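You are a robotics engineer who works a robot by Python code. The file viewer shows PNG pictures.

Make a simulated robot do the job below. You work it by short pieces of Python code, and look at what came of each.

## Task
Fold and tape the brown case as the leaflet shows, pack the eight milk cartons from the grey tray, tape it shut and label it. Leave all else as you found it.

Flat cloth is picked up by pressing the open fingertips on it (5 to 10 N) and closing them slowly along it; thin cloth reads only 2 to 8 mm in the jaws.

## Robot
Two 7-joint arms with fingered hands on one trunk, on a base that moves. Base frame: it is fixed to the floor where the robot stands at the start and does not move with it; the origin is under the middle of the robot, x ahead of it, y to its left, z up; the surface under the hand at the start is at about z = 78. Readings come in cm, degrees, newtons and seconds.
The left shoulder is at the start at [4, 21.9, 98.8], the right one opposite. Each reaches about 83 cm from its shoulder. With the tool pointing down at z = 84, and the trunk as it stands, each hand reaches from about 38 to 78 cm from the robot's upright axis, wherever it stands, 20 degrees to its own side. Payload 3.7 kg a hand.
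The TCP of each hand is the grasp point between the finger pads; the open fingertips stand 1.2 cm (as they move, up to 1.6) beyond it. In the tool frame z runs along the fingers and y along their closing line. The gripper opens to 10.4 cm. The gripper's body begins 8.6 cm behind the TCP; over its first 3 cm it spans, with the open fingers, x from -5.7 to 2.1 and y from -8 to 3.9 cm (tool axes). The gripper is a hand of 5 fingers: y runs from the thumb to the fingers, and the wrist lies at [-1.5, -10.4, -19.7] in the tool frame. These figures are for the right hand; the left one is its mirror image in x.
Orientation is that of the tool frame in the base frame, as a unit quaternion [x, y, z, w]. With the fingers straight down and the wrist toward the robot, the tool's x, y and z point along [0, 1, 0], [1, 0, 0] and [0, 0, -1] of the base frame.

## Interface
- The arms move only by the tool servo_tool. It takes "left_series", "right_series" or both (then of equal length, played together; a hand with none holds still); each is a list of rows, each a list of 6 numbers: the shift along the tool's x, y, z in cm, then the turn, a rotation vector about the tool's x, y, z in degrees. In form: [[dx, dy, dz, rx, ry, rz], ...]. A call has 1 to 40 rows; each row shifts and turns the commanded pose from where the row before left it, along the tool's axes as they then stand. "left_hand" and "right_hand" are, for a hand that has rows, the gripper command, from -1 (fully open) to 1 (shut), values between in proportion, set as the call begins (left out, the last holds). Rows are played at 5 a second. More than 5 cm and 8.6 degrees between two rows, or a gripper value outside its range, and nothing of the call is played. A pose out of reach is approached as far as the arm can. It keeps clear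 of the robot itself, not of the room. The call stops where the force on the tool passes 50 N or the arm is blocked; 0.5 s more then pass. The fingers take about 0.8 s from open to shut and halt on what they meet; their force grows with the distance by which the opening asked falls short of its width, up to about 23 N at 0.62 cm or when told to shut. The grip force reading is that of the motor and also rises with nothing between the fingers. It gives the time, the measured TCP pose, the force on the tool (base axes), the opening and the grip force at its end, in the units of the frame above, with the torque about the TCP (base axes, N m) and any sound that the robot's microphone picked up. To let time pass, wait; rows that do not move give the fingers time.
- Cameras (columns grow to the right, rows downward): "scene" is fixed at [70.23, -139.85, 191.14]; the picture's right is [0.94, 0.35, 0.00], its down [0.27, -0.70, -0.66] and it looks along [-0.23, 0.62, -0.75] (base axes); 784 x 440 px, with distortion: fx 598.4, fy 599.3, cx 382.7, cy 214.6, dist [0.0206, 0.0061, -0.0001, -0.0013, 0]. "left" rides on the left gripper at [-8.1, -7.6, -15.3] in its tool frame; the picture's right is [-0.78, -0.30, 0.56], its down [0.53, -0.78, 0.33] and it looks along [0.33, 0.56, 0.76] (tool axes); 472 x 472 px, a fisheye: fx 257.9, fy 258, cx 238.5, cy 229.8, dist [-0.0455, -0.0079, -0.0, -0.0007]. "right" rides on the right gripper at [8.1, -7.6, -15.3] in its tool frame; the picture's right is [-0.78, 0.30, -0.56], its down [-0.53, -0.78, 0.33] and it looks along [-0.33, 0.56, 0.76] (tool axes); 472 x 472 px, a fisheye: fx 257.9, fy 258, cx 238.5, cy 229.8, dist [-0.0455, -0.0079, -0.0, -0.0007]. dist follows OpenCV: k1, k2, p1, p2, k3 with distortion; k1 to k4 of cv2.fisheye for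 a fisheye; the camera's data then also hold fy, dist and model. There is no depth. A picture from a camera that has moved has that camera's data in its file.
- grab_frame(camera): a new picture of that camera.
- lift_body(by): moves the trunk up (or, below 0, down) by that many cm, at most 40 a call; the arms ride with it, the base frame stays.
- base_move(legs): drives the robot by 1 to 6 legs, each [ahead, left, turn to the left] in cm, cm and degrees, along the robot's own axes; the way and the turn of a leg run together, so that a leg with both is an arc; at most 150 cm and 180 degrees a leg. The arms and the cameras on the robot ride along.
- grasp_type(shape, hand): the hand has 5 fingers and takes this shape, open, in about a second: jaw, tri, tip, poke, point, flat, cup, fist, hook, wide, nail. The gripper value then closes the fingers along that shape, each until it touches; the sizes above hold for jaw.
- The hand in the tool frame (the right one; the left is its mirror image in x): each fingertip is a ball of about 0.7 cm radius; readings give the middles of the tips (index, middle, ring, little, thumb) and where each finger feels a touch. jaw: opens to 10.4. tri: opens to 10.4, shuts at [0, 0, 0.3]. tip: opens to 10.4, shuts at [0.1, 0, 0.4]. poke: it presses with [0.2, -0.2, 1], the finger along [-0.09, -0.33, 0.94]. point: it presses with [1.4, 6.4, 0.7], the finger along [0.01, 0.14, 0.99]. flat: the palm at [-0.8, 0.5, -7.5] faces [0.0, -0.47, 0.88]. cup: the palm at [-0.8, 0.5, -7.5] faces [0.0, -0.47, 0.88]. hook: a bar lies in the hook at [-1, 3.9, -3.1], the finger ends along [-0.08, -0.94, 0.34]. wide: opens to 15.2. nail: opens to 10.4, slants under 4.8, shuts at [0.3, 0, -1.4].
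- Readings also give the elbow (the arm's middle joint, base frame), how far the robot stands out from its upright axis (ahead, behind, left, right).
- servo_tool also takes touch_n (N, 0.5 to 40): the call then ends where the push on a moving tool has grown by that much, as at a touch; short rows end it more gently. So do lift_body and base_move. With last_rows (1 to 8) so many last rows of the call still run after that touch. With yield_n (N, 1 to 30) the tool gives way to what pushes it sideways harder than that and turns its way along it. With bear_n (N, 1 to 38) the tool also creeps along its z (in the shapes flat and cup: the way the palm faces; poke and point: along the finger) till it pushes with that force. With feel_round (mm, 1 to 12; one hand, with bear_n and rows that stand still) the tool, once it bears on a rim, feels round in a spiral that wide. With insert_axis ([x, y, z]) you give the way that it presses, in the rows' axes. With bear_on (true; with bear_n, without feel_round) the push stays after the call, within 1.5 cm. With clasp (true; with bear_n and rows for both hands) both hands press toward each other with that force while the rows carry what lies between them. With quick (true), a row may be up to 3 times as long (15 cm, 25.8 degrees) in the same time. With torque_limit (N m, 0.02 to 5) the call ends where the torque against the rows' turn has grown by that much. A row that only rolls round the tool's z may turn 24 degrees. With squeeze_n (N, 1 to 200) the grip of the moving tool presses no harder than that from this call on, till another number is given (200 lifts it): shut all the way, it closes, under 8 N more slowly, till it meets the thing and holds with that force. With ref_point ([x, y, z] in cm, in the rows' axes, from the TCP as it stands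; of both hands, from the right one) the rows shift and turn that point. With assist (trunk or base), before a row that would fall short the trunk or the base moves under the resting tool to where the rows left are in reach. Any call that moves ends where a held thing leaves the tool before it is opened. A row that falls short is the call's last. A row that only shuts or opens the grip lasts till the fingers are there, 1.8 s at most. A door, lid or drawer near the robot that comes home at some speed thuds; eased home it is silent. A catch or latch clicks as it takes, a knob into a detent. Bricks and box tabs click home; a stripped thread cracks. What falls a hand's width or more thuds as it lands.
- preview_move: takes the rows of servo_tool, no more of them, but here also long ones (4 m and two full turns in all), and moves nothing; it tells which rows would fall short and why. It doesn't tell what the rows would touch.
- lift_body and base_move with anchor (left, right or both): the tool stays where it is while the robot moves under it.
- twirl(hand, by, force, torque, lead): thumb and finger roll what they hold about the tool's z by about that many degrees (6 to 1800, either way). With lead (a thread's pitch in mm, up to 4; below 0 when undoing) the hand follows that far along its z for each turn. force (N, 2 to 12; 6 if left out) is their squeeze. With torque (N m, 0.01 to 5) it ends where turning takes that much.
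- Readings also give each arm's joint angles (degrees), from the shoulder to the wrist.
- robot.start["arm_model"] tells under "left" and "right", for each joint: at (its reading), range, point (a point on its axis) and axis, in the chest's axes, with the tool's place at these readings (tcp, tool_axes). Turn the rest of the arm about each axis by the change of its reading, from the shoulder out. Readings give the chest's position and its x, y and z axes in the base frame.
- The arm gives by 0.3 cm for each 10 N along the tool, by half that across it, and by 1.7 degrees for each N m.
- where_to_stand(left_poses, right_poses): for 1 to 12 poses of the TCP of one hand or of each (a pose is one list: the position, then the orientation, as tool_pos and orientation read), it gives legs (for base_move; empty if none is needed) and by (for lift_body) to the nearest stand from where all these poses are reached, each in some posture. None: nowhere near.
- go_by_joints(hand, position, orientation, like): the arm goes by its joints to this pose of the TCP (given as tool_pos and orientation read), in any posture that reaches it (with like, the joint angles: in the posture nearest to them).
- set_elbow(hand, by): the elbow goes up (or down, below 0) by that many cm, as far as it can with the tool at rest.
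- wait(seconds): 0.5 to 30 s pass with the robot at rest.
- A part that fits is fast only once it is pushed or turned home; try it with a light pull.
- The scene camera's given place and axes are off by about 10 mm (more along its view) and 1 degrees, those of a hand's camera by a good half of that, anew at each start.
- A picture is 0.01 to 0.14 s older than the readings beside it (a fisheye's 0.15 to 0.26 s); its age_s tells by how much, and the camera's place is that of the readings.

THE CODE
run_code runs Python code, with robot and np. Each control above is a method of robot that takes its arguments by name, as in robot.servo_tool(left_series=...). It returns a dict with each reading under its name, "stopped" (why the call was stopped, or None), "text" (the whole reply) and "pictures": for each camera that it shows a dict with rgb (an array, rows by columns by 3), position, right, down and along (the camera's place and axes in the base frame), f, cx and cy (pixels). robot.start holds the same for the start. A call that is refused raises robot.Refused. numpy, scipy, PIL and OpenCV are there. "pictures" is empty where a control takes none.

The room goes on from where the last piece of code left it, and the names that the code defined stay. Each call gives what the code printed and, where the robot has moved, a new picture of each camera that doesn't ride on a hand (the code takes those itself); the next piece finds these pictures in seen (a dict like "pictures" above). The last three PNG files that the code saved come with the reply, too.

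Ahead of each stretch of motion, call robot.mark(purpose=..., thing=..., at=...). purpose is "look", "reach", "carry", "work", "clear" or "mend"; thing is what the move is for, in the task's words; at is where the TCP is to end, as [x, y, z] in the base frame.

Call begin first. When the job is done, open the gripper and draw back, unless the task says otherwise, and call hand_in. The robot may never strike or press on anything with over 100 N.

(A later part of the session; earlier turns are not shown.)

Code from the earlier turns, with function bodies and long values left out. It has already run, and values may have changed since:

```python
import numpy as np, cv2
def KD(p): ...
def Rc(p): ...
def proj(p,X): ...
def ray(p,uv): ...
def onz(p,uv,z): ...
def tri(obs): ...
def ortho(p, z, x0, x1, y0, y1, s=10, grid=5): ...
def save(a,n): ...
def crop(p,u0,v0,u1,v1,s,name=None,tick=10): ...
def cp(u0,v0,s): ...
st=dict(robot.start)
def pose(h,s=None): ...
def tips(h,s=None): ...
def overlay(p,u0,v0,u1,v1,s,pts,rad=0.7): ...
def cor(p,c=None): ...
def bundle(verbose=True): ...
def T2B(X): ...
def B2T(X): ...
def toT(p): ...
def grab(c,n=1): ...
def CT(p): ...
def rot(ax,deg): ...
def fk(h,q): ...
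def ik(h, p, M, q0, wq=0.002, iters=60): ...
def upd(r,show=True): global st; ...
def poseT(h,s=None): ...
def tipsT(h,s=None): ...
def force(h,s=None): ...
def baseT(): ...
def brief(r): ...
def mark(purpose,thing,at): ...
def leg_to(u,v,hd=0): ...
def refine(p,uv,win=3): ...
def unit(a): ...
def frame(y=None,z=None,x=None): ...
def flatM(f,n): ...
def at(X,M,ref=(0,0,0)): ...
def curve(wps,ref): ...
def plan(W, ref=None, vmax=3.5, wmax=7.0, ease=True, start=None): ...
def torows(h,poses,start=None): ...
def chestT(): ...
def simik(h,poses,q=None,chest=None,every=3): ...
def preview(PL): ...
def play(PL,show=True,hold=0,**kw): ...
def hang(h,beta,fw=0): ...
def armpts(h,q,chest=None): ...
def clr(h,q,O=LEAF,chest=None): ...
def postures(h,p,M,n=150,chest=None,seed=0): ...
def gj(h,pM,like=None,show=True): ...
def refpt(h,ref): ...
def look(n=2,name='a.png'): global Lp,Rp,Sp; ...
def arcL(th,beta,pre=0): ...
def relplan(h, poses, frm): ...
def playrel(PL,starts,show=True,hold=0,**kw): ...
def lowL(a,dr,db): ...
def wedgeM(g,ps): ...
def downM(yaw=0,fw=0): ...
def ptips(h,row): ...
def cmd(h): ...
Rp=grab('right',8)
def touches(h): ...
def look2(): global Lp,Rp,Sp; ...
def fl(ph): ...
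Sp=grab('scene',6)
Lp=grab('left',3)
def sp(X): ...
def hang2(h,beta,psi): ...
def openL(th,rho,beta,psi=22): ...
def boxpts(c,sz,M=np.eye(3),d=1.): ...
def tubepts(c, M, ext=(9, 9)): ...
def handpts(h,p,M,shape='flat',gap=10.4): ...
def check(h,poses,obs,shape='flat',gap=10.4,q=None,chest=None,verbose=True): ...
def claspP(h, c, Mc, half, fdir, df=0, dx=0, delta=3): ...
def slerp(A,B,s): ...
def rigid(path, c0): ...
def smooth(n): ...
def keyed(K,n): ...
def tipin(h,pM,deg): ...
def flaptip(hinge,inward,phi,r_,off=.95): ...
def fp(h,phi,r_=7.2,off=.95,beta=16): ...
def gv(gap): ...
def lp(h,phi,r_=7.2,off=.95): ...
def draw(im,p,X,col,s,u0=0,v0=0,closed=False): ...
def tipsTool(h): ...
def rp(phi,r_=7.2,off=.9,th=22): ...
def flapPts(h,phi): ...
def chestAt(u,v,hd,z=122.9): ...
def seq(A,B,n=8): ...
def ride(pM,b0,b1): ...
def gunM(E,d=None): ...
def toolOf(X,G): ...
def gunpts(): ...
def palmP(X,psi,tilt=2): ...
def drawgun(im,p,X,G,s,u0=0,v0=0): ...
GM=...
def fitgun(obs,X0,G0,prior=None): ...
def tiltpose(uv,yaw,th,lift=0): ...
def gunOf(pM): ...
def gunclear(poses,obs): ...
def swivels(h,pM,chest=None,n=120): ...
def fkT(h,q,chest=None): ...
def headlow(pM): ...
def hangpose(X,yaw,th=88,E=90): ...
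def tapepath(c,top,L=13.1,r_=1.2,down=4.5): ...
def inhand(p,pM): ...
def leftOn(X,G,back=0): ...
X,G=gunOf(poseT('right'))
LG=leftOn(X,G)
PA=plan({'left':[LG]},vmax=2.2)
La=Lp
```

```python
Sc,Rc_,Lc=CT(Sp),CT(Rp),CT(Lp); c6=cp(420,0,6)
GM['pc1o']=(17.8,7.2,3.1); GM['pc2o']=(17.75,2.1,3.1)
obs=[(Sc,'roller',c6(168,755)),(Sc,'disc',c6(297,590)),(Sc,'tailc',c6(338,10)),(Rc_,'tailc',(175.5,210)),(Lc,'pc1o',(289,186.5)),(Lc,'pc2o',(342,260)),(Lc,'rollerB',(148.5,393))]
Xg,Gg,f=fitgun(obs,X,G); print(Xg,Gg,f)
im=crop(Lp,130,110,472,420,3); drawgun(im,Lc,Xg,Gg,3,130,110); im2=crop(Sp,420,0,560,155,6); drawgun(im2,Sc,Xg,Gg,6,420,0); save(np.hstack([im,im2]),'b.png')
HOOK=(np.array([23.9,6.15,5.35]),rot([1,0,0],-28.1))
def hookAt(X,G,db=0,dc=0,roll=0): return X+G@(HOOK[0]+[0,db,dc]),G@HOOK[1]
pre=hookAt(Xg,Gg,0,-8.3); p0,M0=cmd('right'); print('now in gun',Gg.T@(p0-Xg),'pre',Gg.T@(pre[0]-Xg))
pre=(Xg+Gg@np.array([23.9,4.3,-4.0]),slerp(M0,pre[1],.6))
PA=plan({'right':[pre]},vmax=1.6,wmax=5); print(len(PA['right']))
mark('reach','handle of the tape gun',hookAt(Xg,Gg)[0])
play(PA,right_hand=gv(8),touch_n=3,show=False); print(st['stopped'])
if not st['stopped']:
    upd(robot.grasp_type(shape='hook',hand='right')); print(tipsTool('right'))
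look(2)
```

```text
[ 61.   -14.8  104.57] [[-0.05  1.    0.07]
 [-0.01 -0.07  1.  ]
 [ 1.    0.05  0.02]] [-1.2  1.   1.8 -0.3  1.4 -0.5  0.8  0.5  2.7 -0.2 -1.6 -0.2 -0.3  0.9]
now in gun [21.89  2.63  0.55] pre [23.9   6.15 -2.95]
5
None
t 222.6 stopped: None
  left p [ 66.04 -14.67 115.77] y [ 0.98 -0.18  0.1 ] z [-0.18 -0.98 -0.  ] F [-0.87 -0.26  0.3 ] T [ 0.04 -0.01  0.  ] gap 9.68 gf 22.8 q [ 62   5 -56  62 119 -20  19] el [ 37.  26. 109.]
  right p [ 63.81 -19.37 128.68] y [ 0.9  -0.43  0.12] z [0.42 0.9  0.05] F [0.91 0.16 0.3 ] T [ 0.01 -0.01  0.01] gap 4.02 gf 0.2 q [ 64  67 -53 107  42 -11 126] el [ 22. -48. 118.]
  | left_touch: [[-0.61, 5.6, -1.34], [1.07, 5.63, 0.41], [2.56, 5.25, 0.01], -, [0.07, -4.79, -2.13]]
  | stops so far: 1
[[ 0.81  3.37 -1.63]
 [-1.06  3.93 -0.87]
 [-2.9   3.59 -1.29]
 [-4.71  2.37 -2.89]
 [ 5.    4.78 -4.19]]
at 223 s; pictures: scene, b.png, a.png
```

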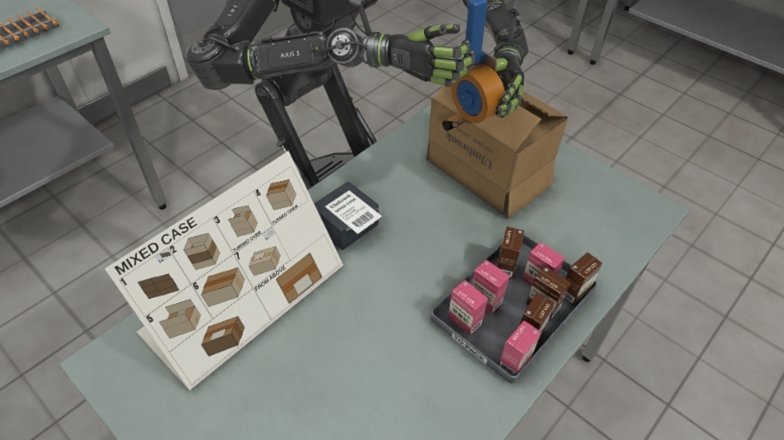

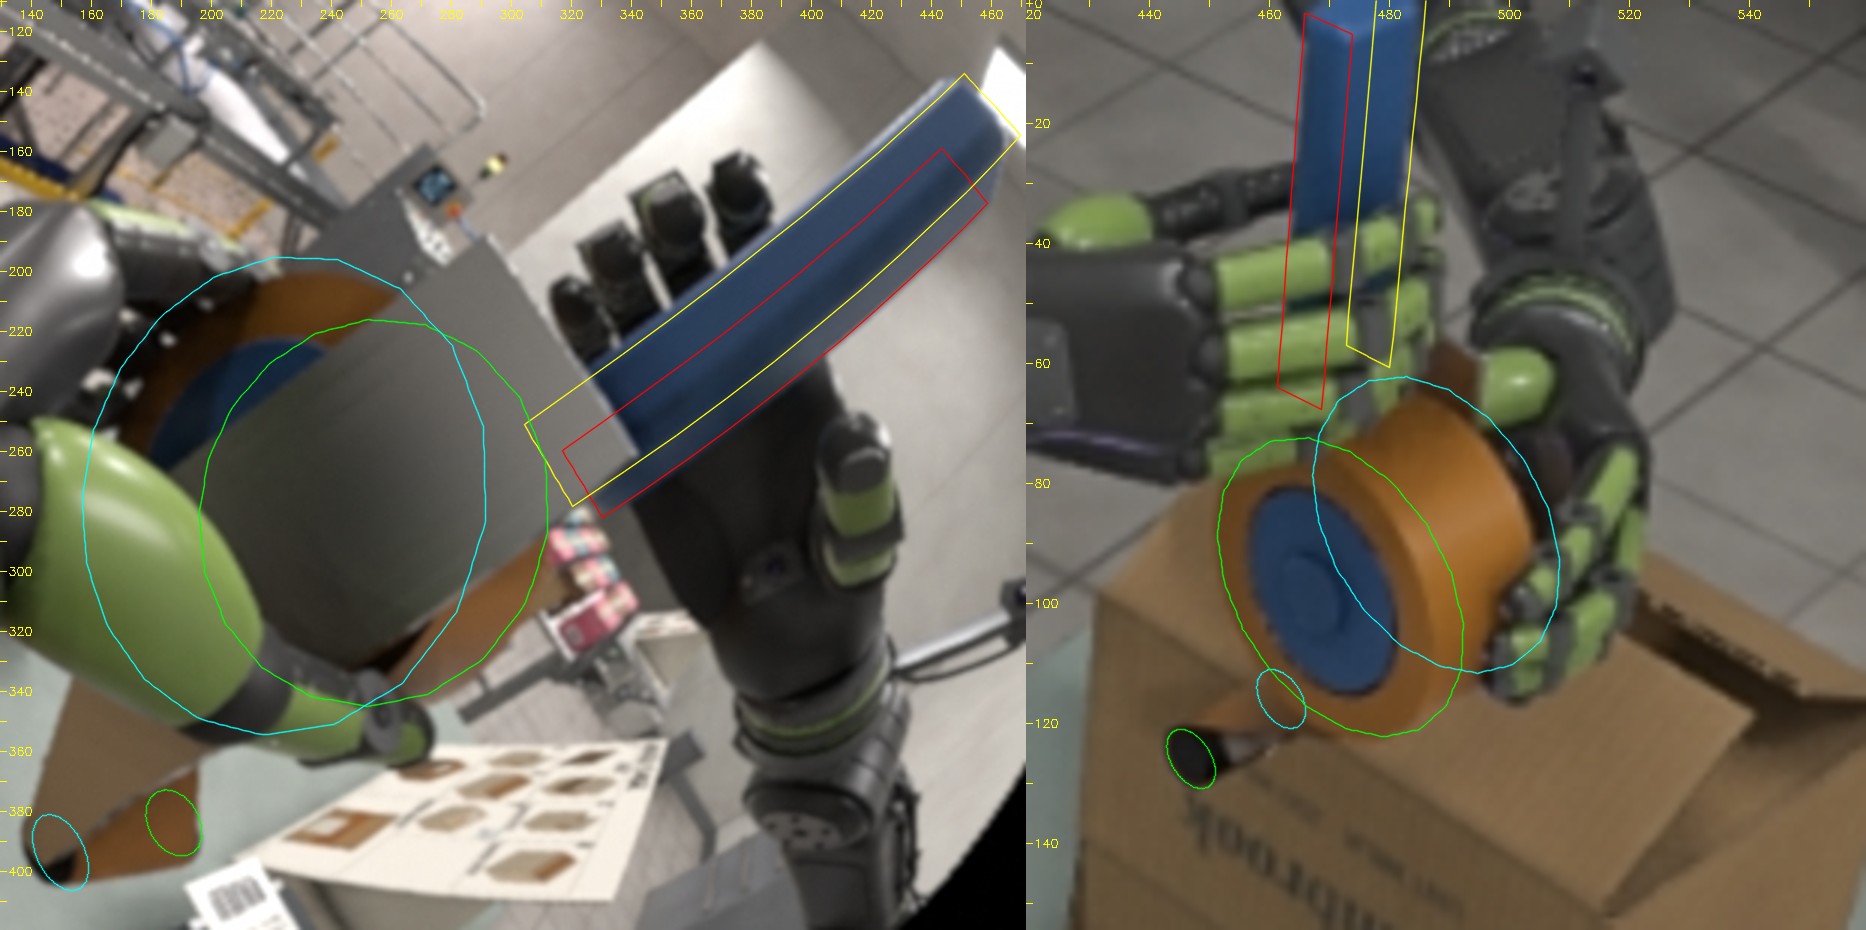

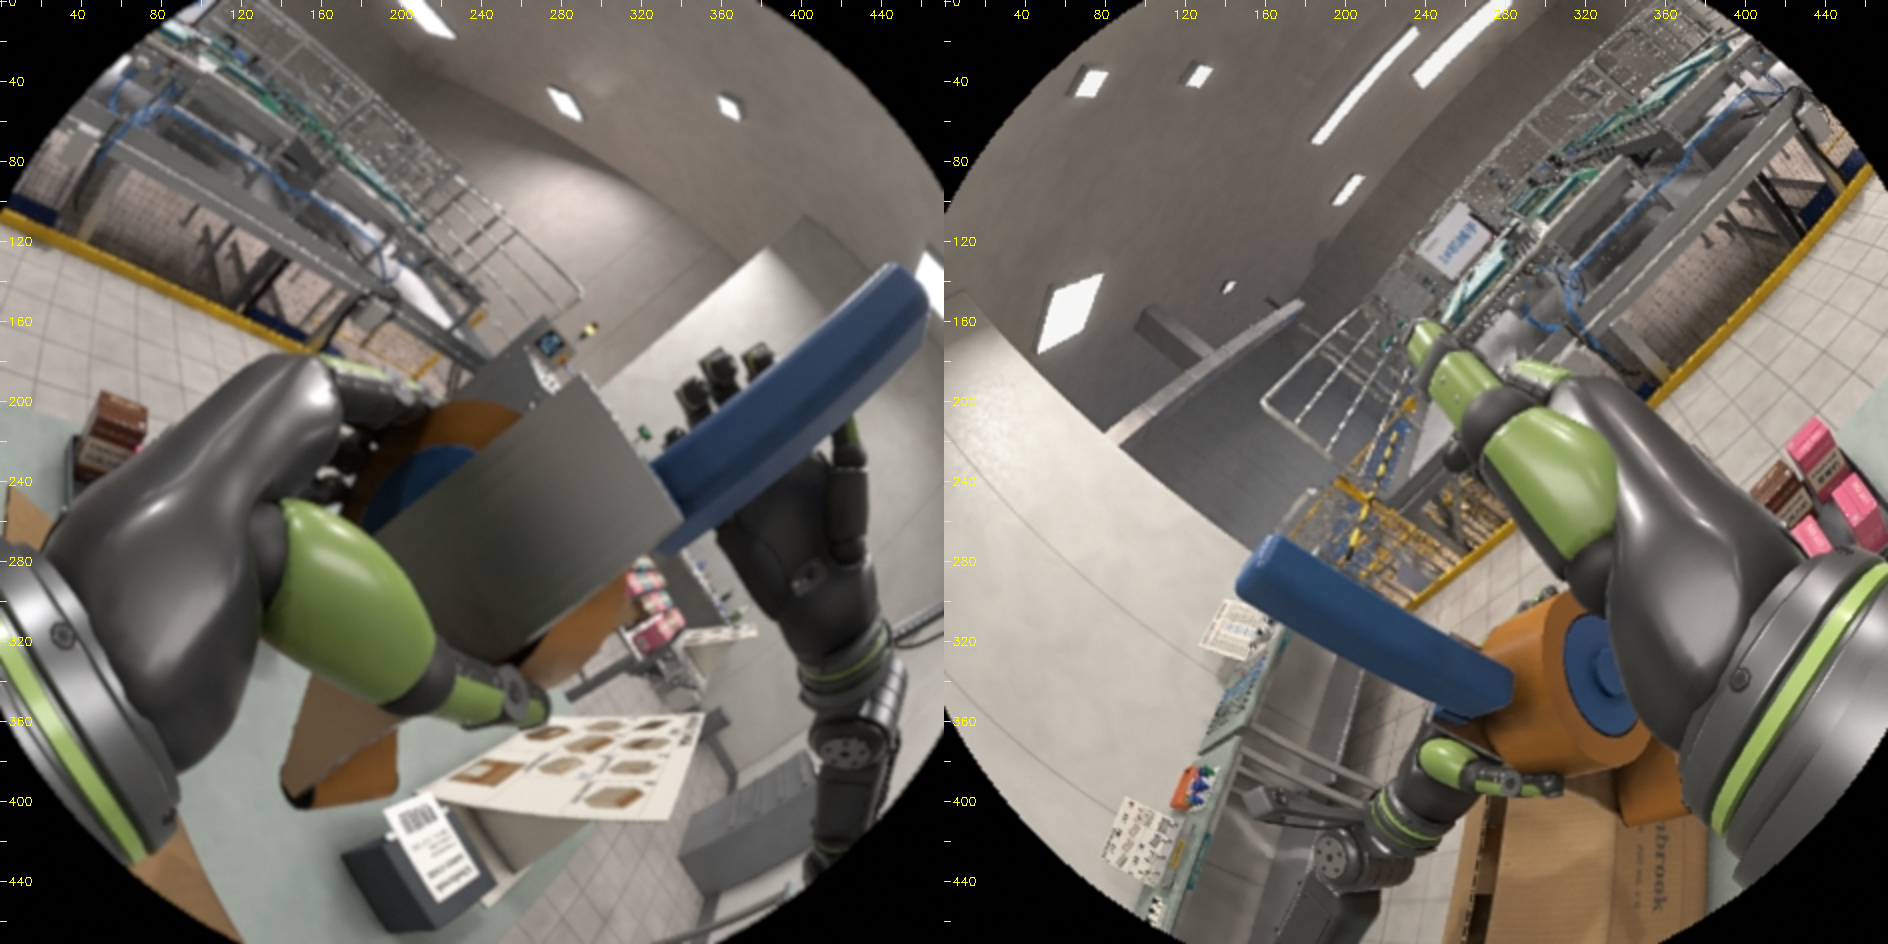

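```python
Sp=grab('scene',6); Sc,Rc_,Lc=CT(Sp),CT(Rp),CT(Lp)
save(np.hstack([crop(Rp,130,250,380,420,5),crop(Sp,430,0,530,170,5)]),'b.png')
crop(Lp,130,110,472,420,4,'c.png')
```

```text
at 223 s; pictures: b.png, c.png
```

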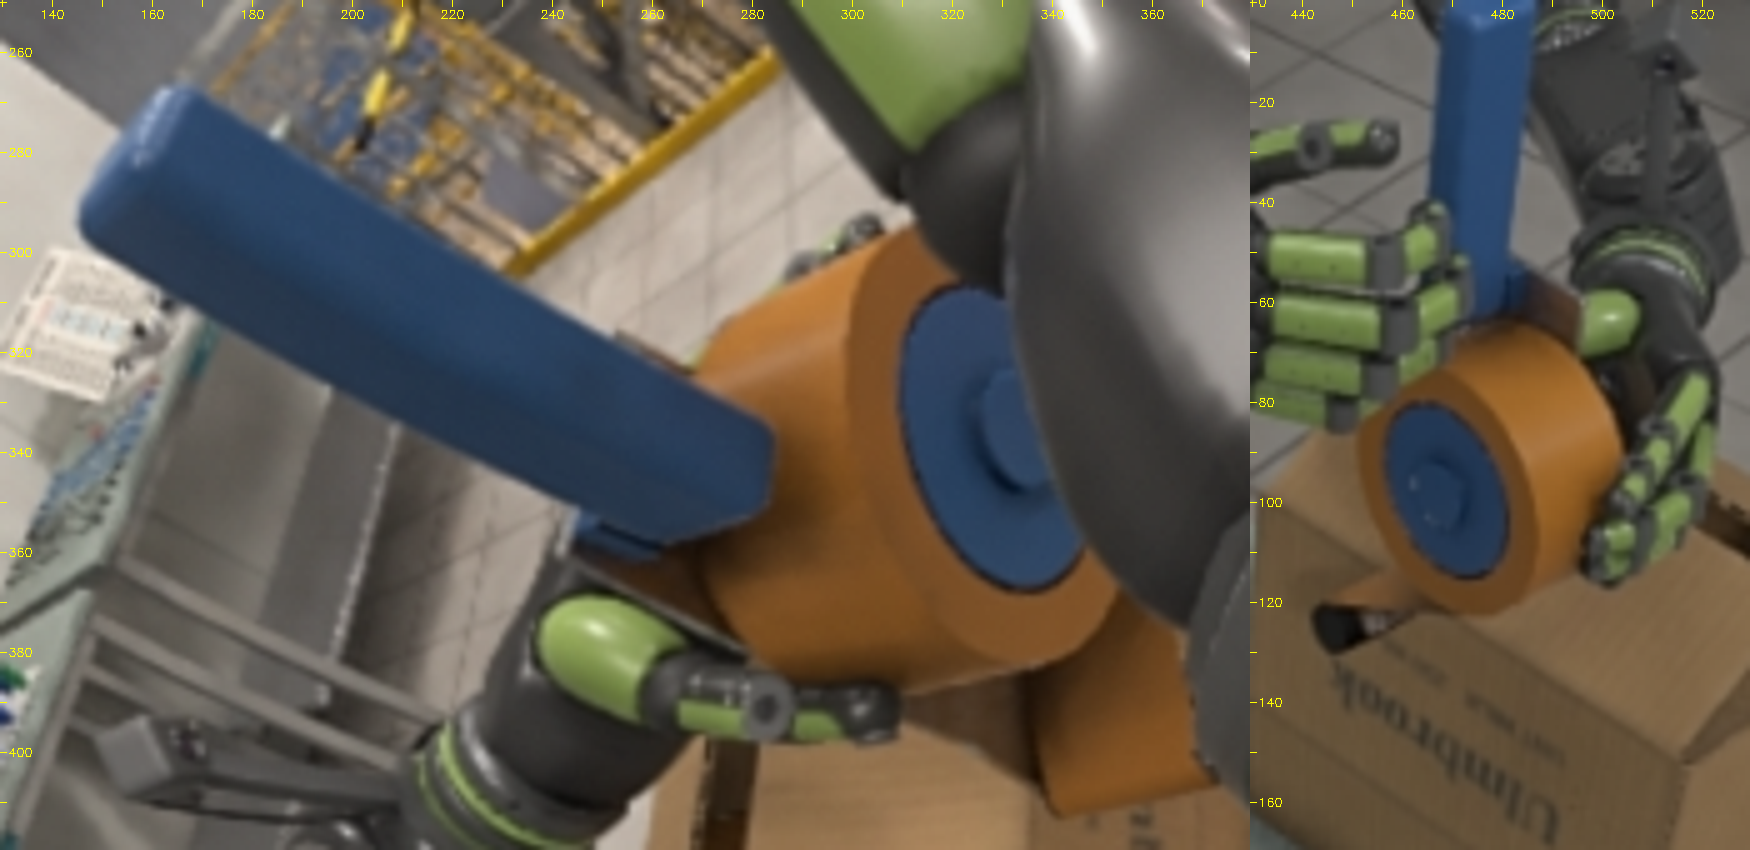

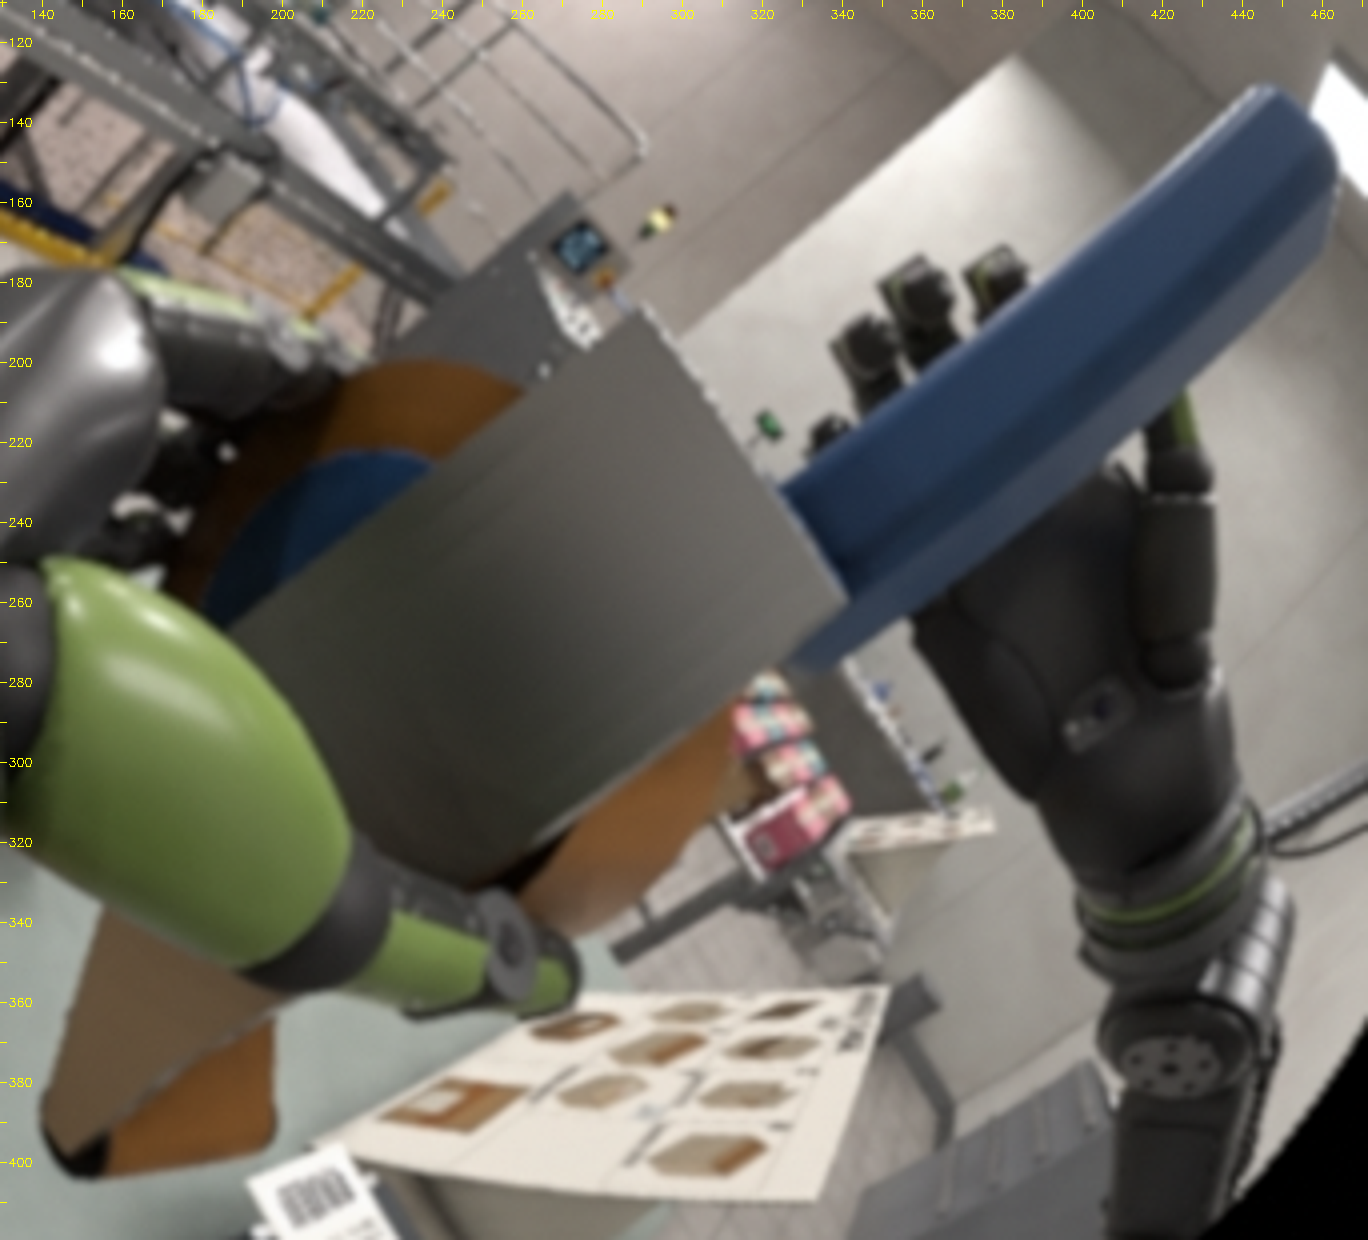

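```python
obs=[(Sc,'roller',(446.8,125)),(Sc,'disc',(468.7,97)),(Sc,'tailc',(477,.5)),(Rc_,'tailc',(155.5,281)),(Rc_,'hhead',(283,342.5)),(Rc_,'disc',(329,337)),(Rc_,'pc2',(242,360.5)),(Rc_,'pc1',(252.5,315.5)),(Lc,'pc1o',(288.5,186)),(Lc,'pc2o',(341,260)),(Lc,(28.9,3.3,1.3),(455,138))]
Xg,Gg,f=fitgun(obs,Xg,Gg); print(Xg,Gg,f)
im=crop(Rp,130,250,380,420,5); drawgun(im,Rc_,Xg,Gg,5,130,250); im2=crop(Sp,430,0,530,170,5); drawgun(im2,Sc,Xg,Gg,5,430,0); save(np.hstack([im,im2]),'b.png')
p0,M0=cmd('right'); print('now',Gg.T@(p0-Xg)); print(((tipsT('right')-Xg)@Gg).round(1))
```

```text
[ 60.6  -15.1  104.67] [[-0.03  0.99  0.12]
 [ 0.02 -0.12  0.99]
 [ 1.    0.03 -0.01]] [-3.2  0.2 -0.2  0.2  2.4 -0.5 -1.1 -0.5 -0.9 -1.8 -0.   0.9 -0.4 -0.7 -2.7  3.6  1.7  1.2 -2.7 -2.4 -1.3  3.4]
now [23.72  4.46 -4.13]
[[24.8  7.1 -6.8]
 [23.   8.1 -6.2]
 [21.2  7.8 -6.5]
 [19.2  6.3 -7.5]
 [29.   7.2 -9.8]]
at 223 s; pictures: scene, b.png
```

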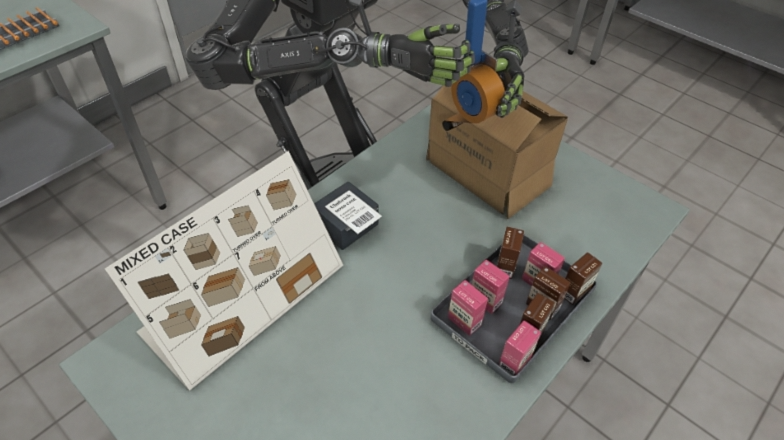

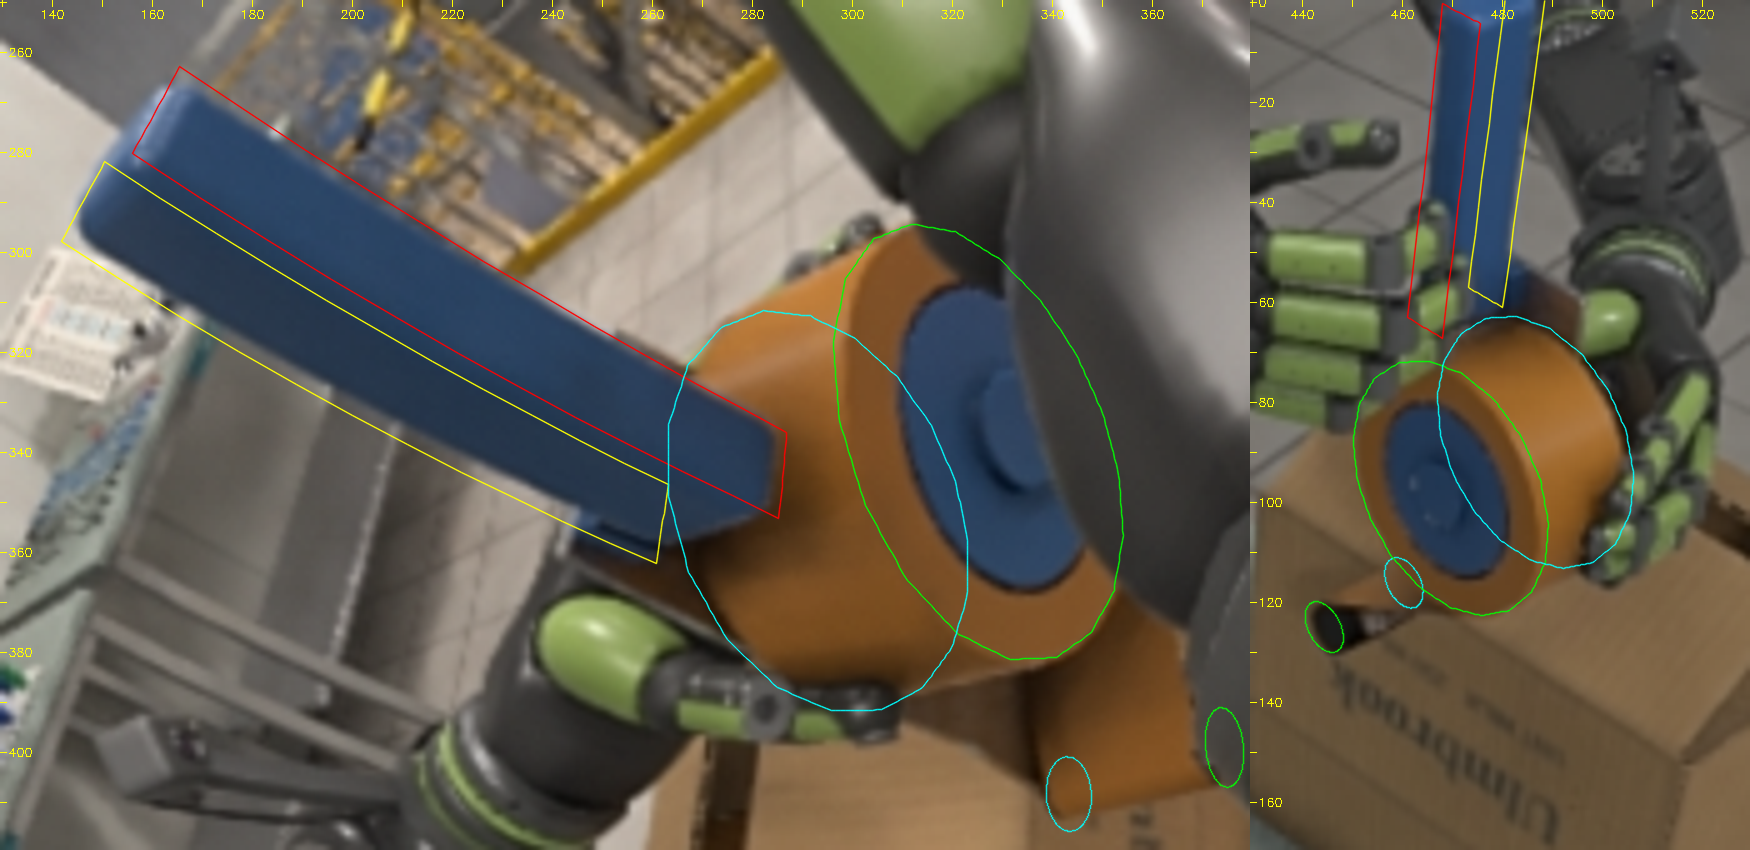

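```python
HK=hookAt(Xg,Gg,0.1,-.25)
PA=plan({'right':[hookAt(Xg,Gg,.3,-5),HK]},vmax=1.6,wmax=5); preview(PA)
mark('reach','handle of the tape gun',HK[0])
play(PA,touch_n=2.5)
print(((tipsT('right')-Xg)@Gg).round(1))
look(2); crop(Sp,400,0,570,170,6,'c.png')
```

```text
every row is in reach
right fingertips at the last pose, as now bent (base frame): [[57.9, -39.0, 129.6], [58.8, -39.1, 127.7], [58.4, -39.1, 125.9], [56.4, -39.0, 124.1], [56.4, -41.5, 133.9]]
t 227.0 stopped: None
  left p [ 66.02 -14.63 115.81] y [ 0.98 -0.18  0.11] z [-0.18 -0.98  0.  ] F [-0.02  1.08  0.1 ] T [-0.21 -0.09 -0.02] gap 9.75 gf 22.8 q [ 62   5 -55  62 119 -20  18] el [ 37.  26. 109.]
  right p [ 66.68 -10.39 128.72] y [ 0.82 -0.57  0.03] z [0.57 0.82 0.  ] F [ 0.74 -0.99  1.3 ] T [-0.    0.06  0.07] gap 3.97 gf 0.1 q [ 62  45 -44 111  20 -45 136] el [ 30. -41. 113.]
  | left_touch: [[-0.55, 5.59, -1.51], [1.03, 5.57, 0.45], [2.54, 5.24, 0.01], -, [0.0, -4.8, -2.11]]
  | right_touch: [-, -, -, -, [3.06, -0.16, -6.08]]
  | right joints allow a turn about the tool's z of: [110.0, -360.0]
  | stops so far: 1
[[24.7  8.3  2. ]
 [22.8  9.1  2.5]
 [21.   8.3  2.3]
 [19.2  6.6  1.4]
 [28.8  8.5 -0.8]]
at 227 s; pictures: scene, a.png, c.png
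```

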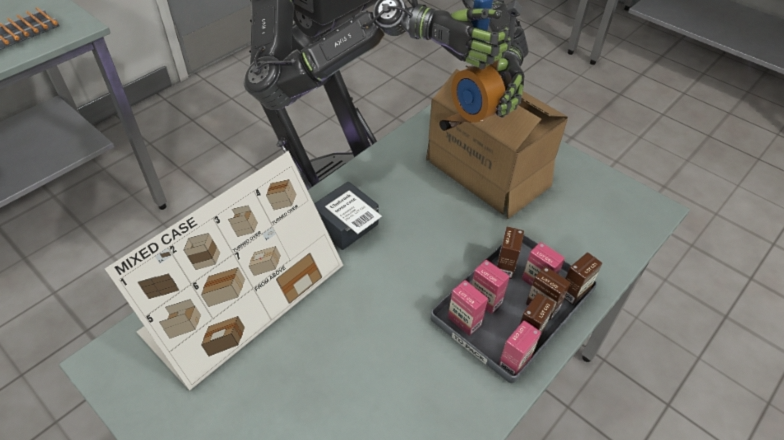

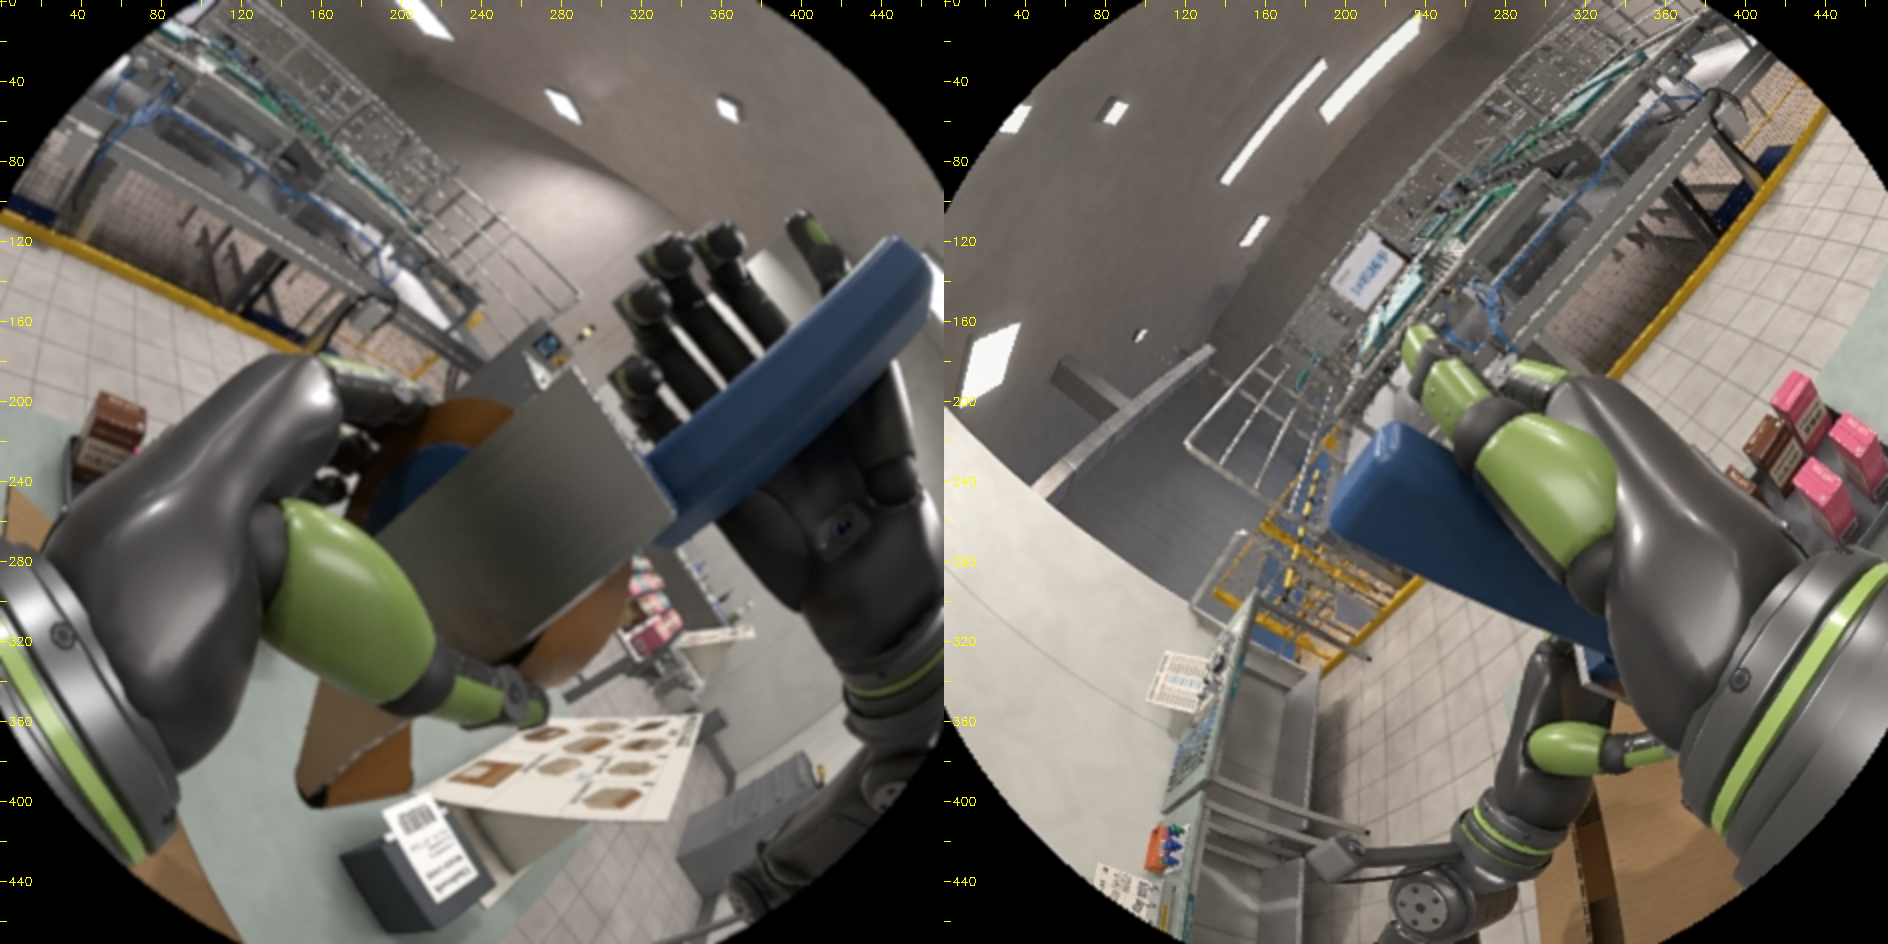

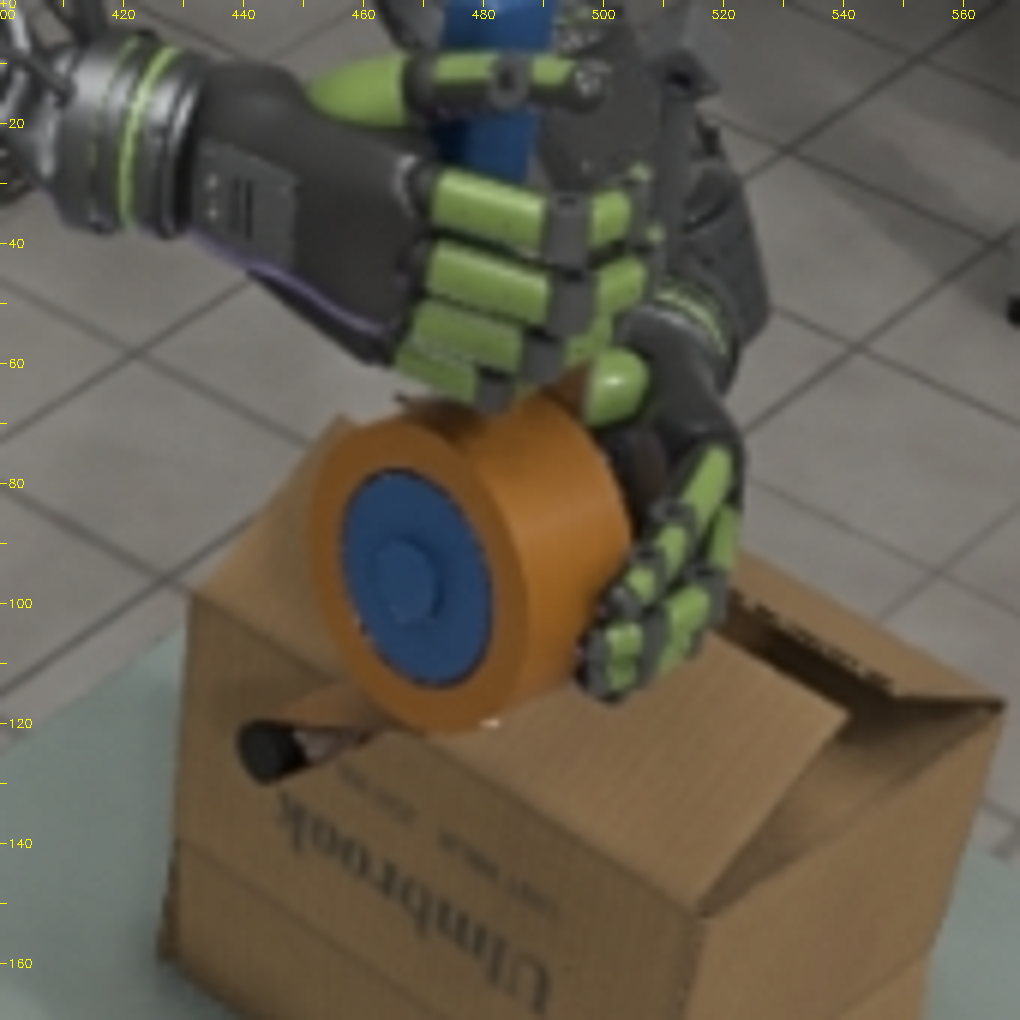

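```python
upd(robot.servo_tool(right_series=[[0.]*6]*5,right_hand=1.0))
print(tipsTool('right'))
look(2); crop(Sp,400,0,570,170,6,'c.png')
```

```text
t 229.1 stopped: None
  left p [ 65.91 -14.73 115.84] y [ 0.98 -0.18  0.12] z [-0.18 -0.98 -0.  ] F [-4.9   1.09 -0.4 ] T [-0.27 -0.42 -0.01] gap 9.76 gf 22.7 q [ 62   5 -54  62 119 -21  17] el [ 37.  26. 109.]
  right p [ 66.71 -10.49 128.86] y [ 0.82 -0.57  0.04] z [0.57 0.82 0.01] F [ 3.63 -1.41  0.4 ] T [ 0.06 -0.14  0.23] gap 0.87 gf 22.6 q [ 62  45 -44 110  20 -44 136] el [ 30. -41. 113.]
  | left_mean force: [-1.84, 2.51, -0.1]
  | left_touch: [[-0.61, 5.57, -1.52], [0.92, 5.47, 0.42], [2.48, 5.16, 0.12], -, [0.14, -4.87, -2.06]]
  | right_mean force: [1.82, -2.31, 0.16]
  | right_touch: [[0.37, -0.32, -5.59], [-1.43, -0.33, -5.4], [-3.1, -0.55, -4.66], -, [3.04, -0.2, -6.18]]
  | right joints allow a turn about the tool's z of: [110.0, -360.0]
  | stops so far: 1
[[ 0.83  0.34 -5.14]
 [-0.94  0.41 -4.88]
 [-2.73  0.26 -4.6 ]
 [-4.45  0.42 -4.65]
 [ 4.88  4.74 -4.2 ]]
at 229 s; pictures: scene, a.png, c.png
```

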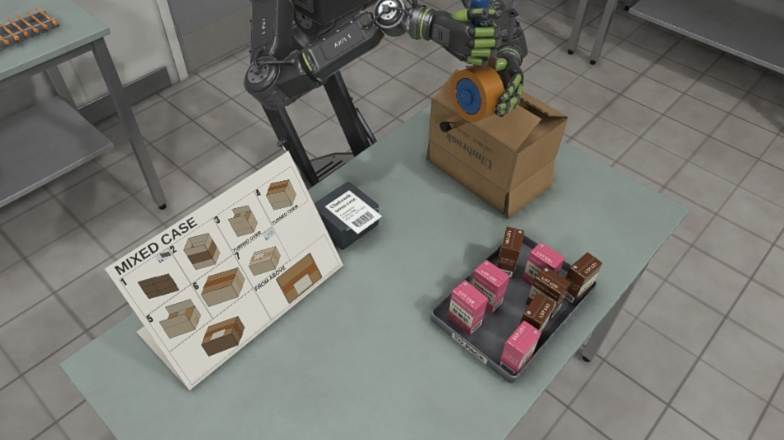

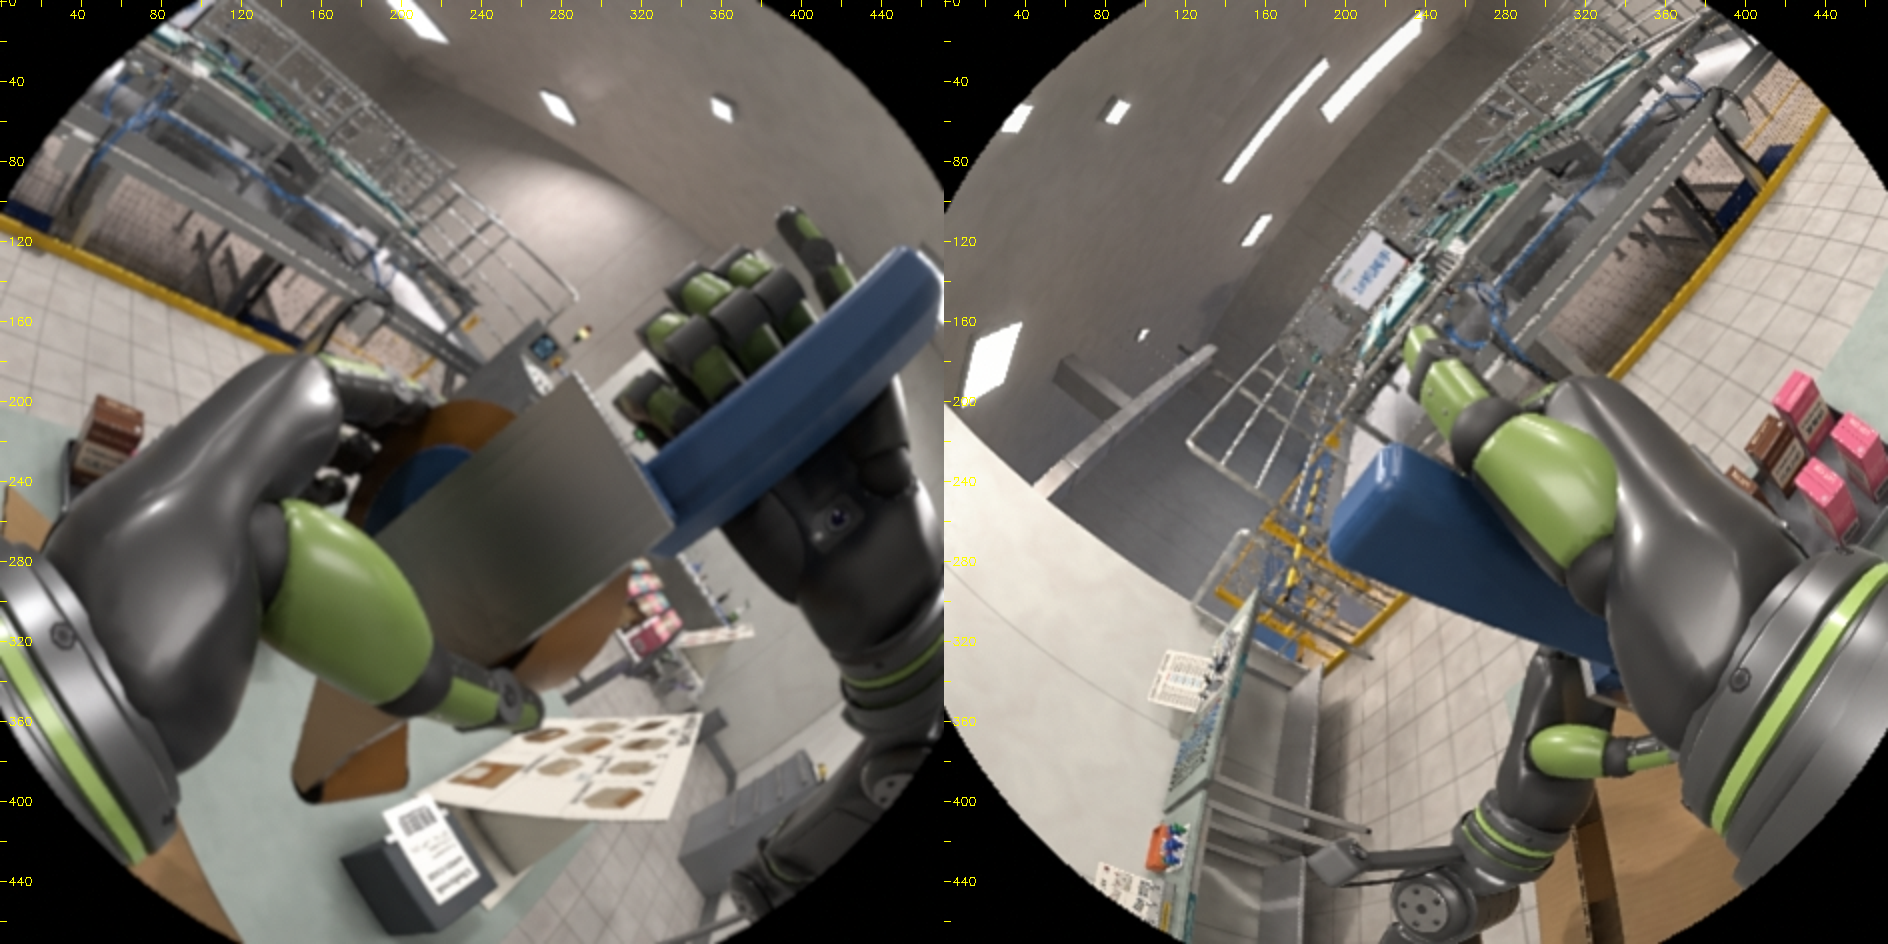

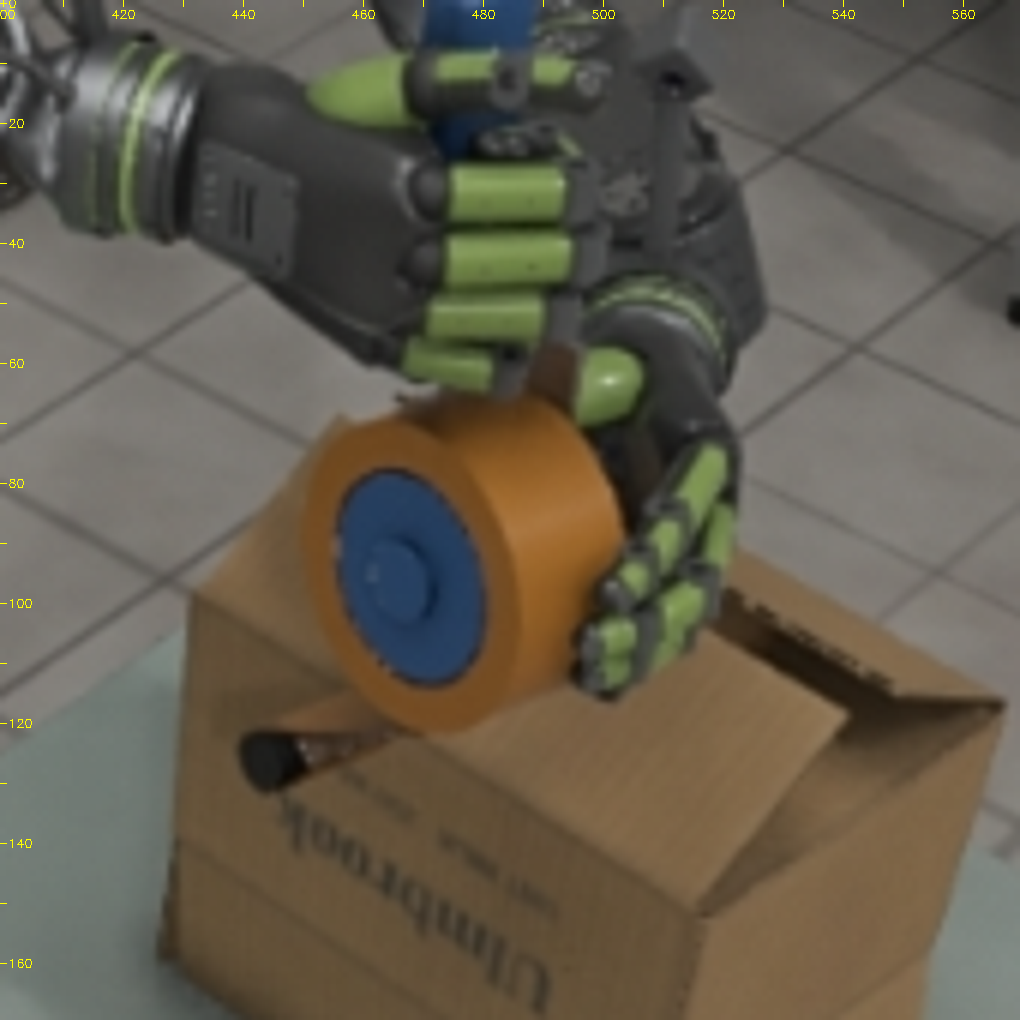

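```python
FN=np.array([[1,0,0],[0,.882,.471],[0,-.471,.882]])   # tool -> (x,f,n)
p0,M0=cmd('right'); xx,ff,nn=(M0@FN.T).T
Q=rot(nn,-8)
hc=p0+M0@FN.T@np.array([-1.5,-2.8,-4])
T1=(hc+Q@(p0-hc)+3.1*xx-2.0*ff,Q@M0)
print('handle direction in the hand',FN@T1[1].T@xx)
mark('mend','handle of the tape gun',T1[0])
rows=[(p0,M0),(p0-.1*nn,M0)]+plan({'right':[(T1[0]-.15*nn,T1[1])]},vmax=1.2,wmax=3)['right']
play({'right':rows},right_hand=-1.0)
look(3); Sc,Rc_,Lc=CT(Sp),CT(Rp),CT(Lp)
crop(Lp,260,80,472,300,5,'b.png'); crop(Sp,400,0,570,170,6,'c.png')
```

```text
handle direction in the hand [ 0.99  0.14 -0.  ]
t 232.7 stopped: None
  left p [ 65.97 -14.78 115.78] y [ 0.98 -0.18  0.1 ] z [-0.18 -0.98 -0.  ] F [-0.61 -0.36  0.2 ] T [ 0.01  0.   -0.02] gap 9.72 gf 23.1 q [ 62   5 -56  62 119 -20  19] el [ 37.  26. 109.]
  right p [ 64.19 -10.17 132.22] y [ 0.8  -0.57  0.16] z [0.57 0.82 0.07] F [-0.88  0.28  0.9 ] T [ 0.01 -0.01  0.01] gap 4.0 gf 0.0 q [ 60  44 -41 115  14 -44 136] el [ 30. -40. 112.]
  | left_touch: [[-0.57, 5.63, -1.33], [1.16, 5.6, 0.38], [2.62, 5.26, 0.09], -, [0.02, -4.76, -2.13]]
  | right joints allow a turn about the tool's z of: [120.0, -360.0]
  | stops so far: 1
at 233 s; pictures: scene, a.png, b.png, c.png
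```

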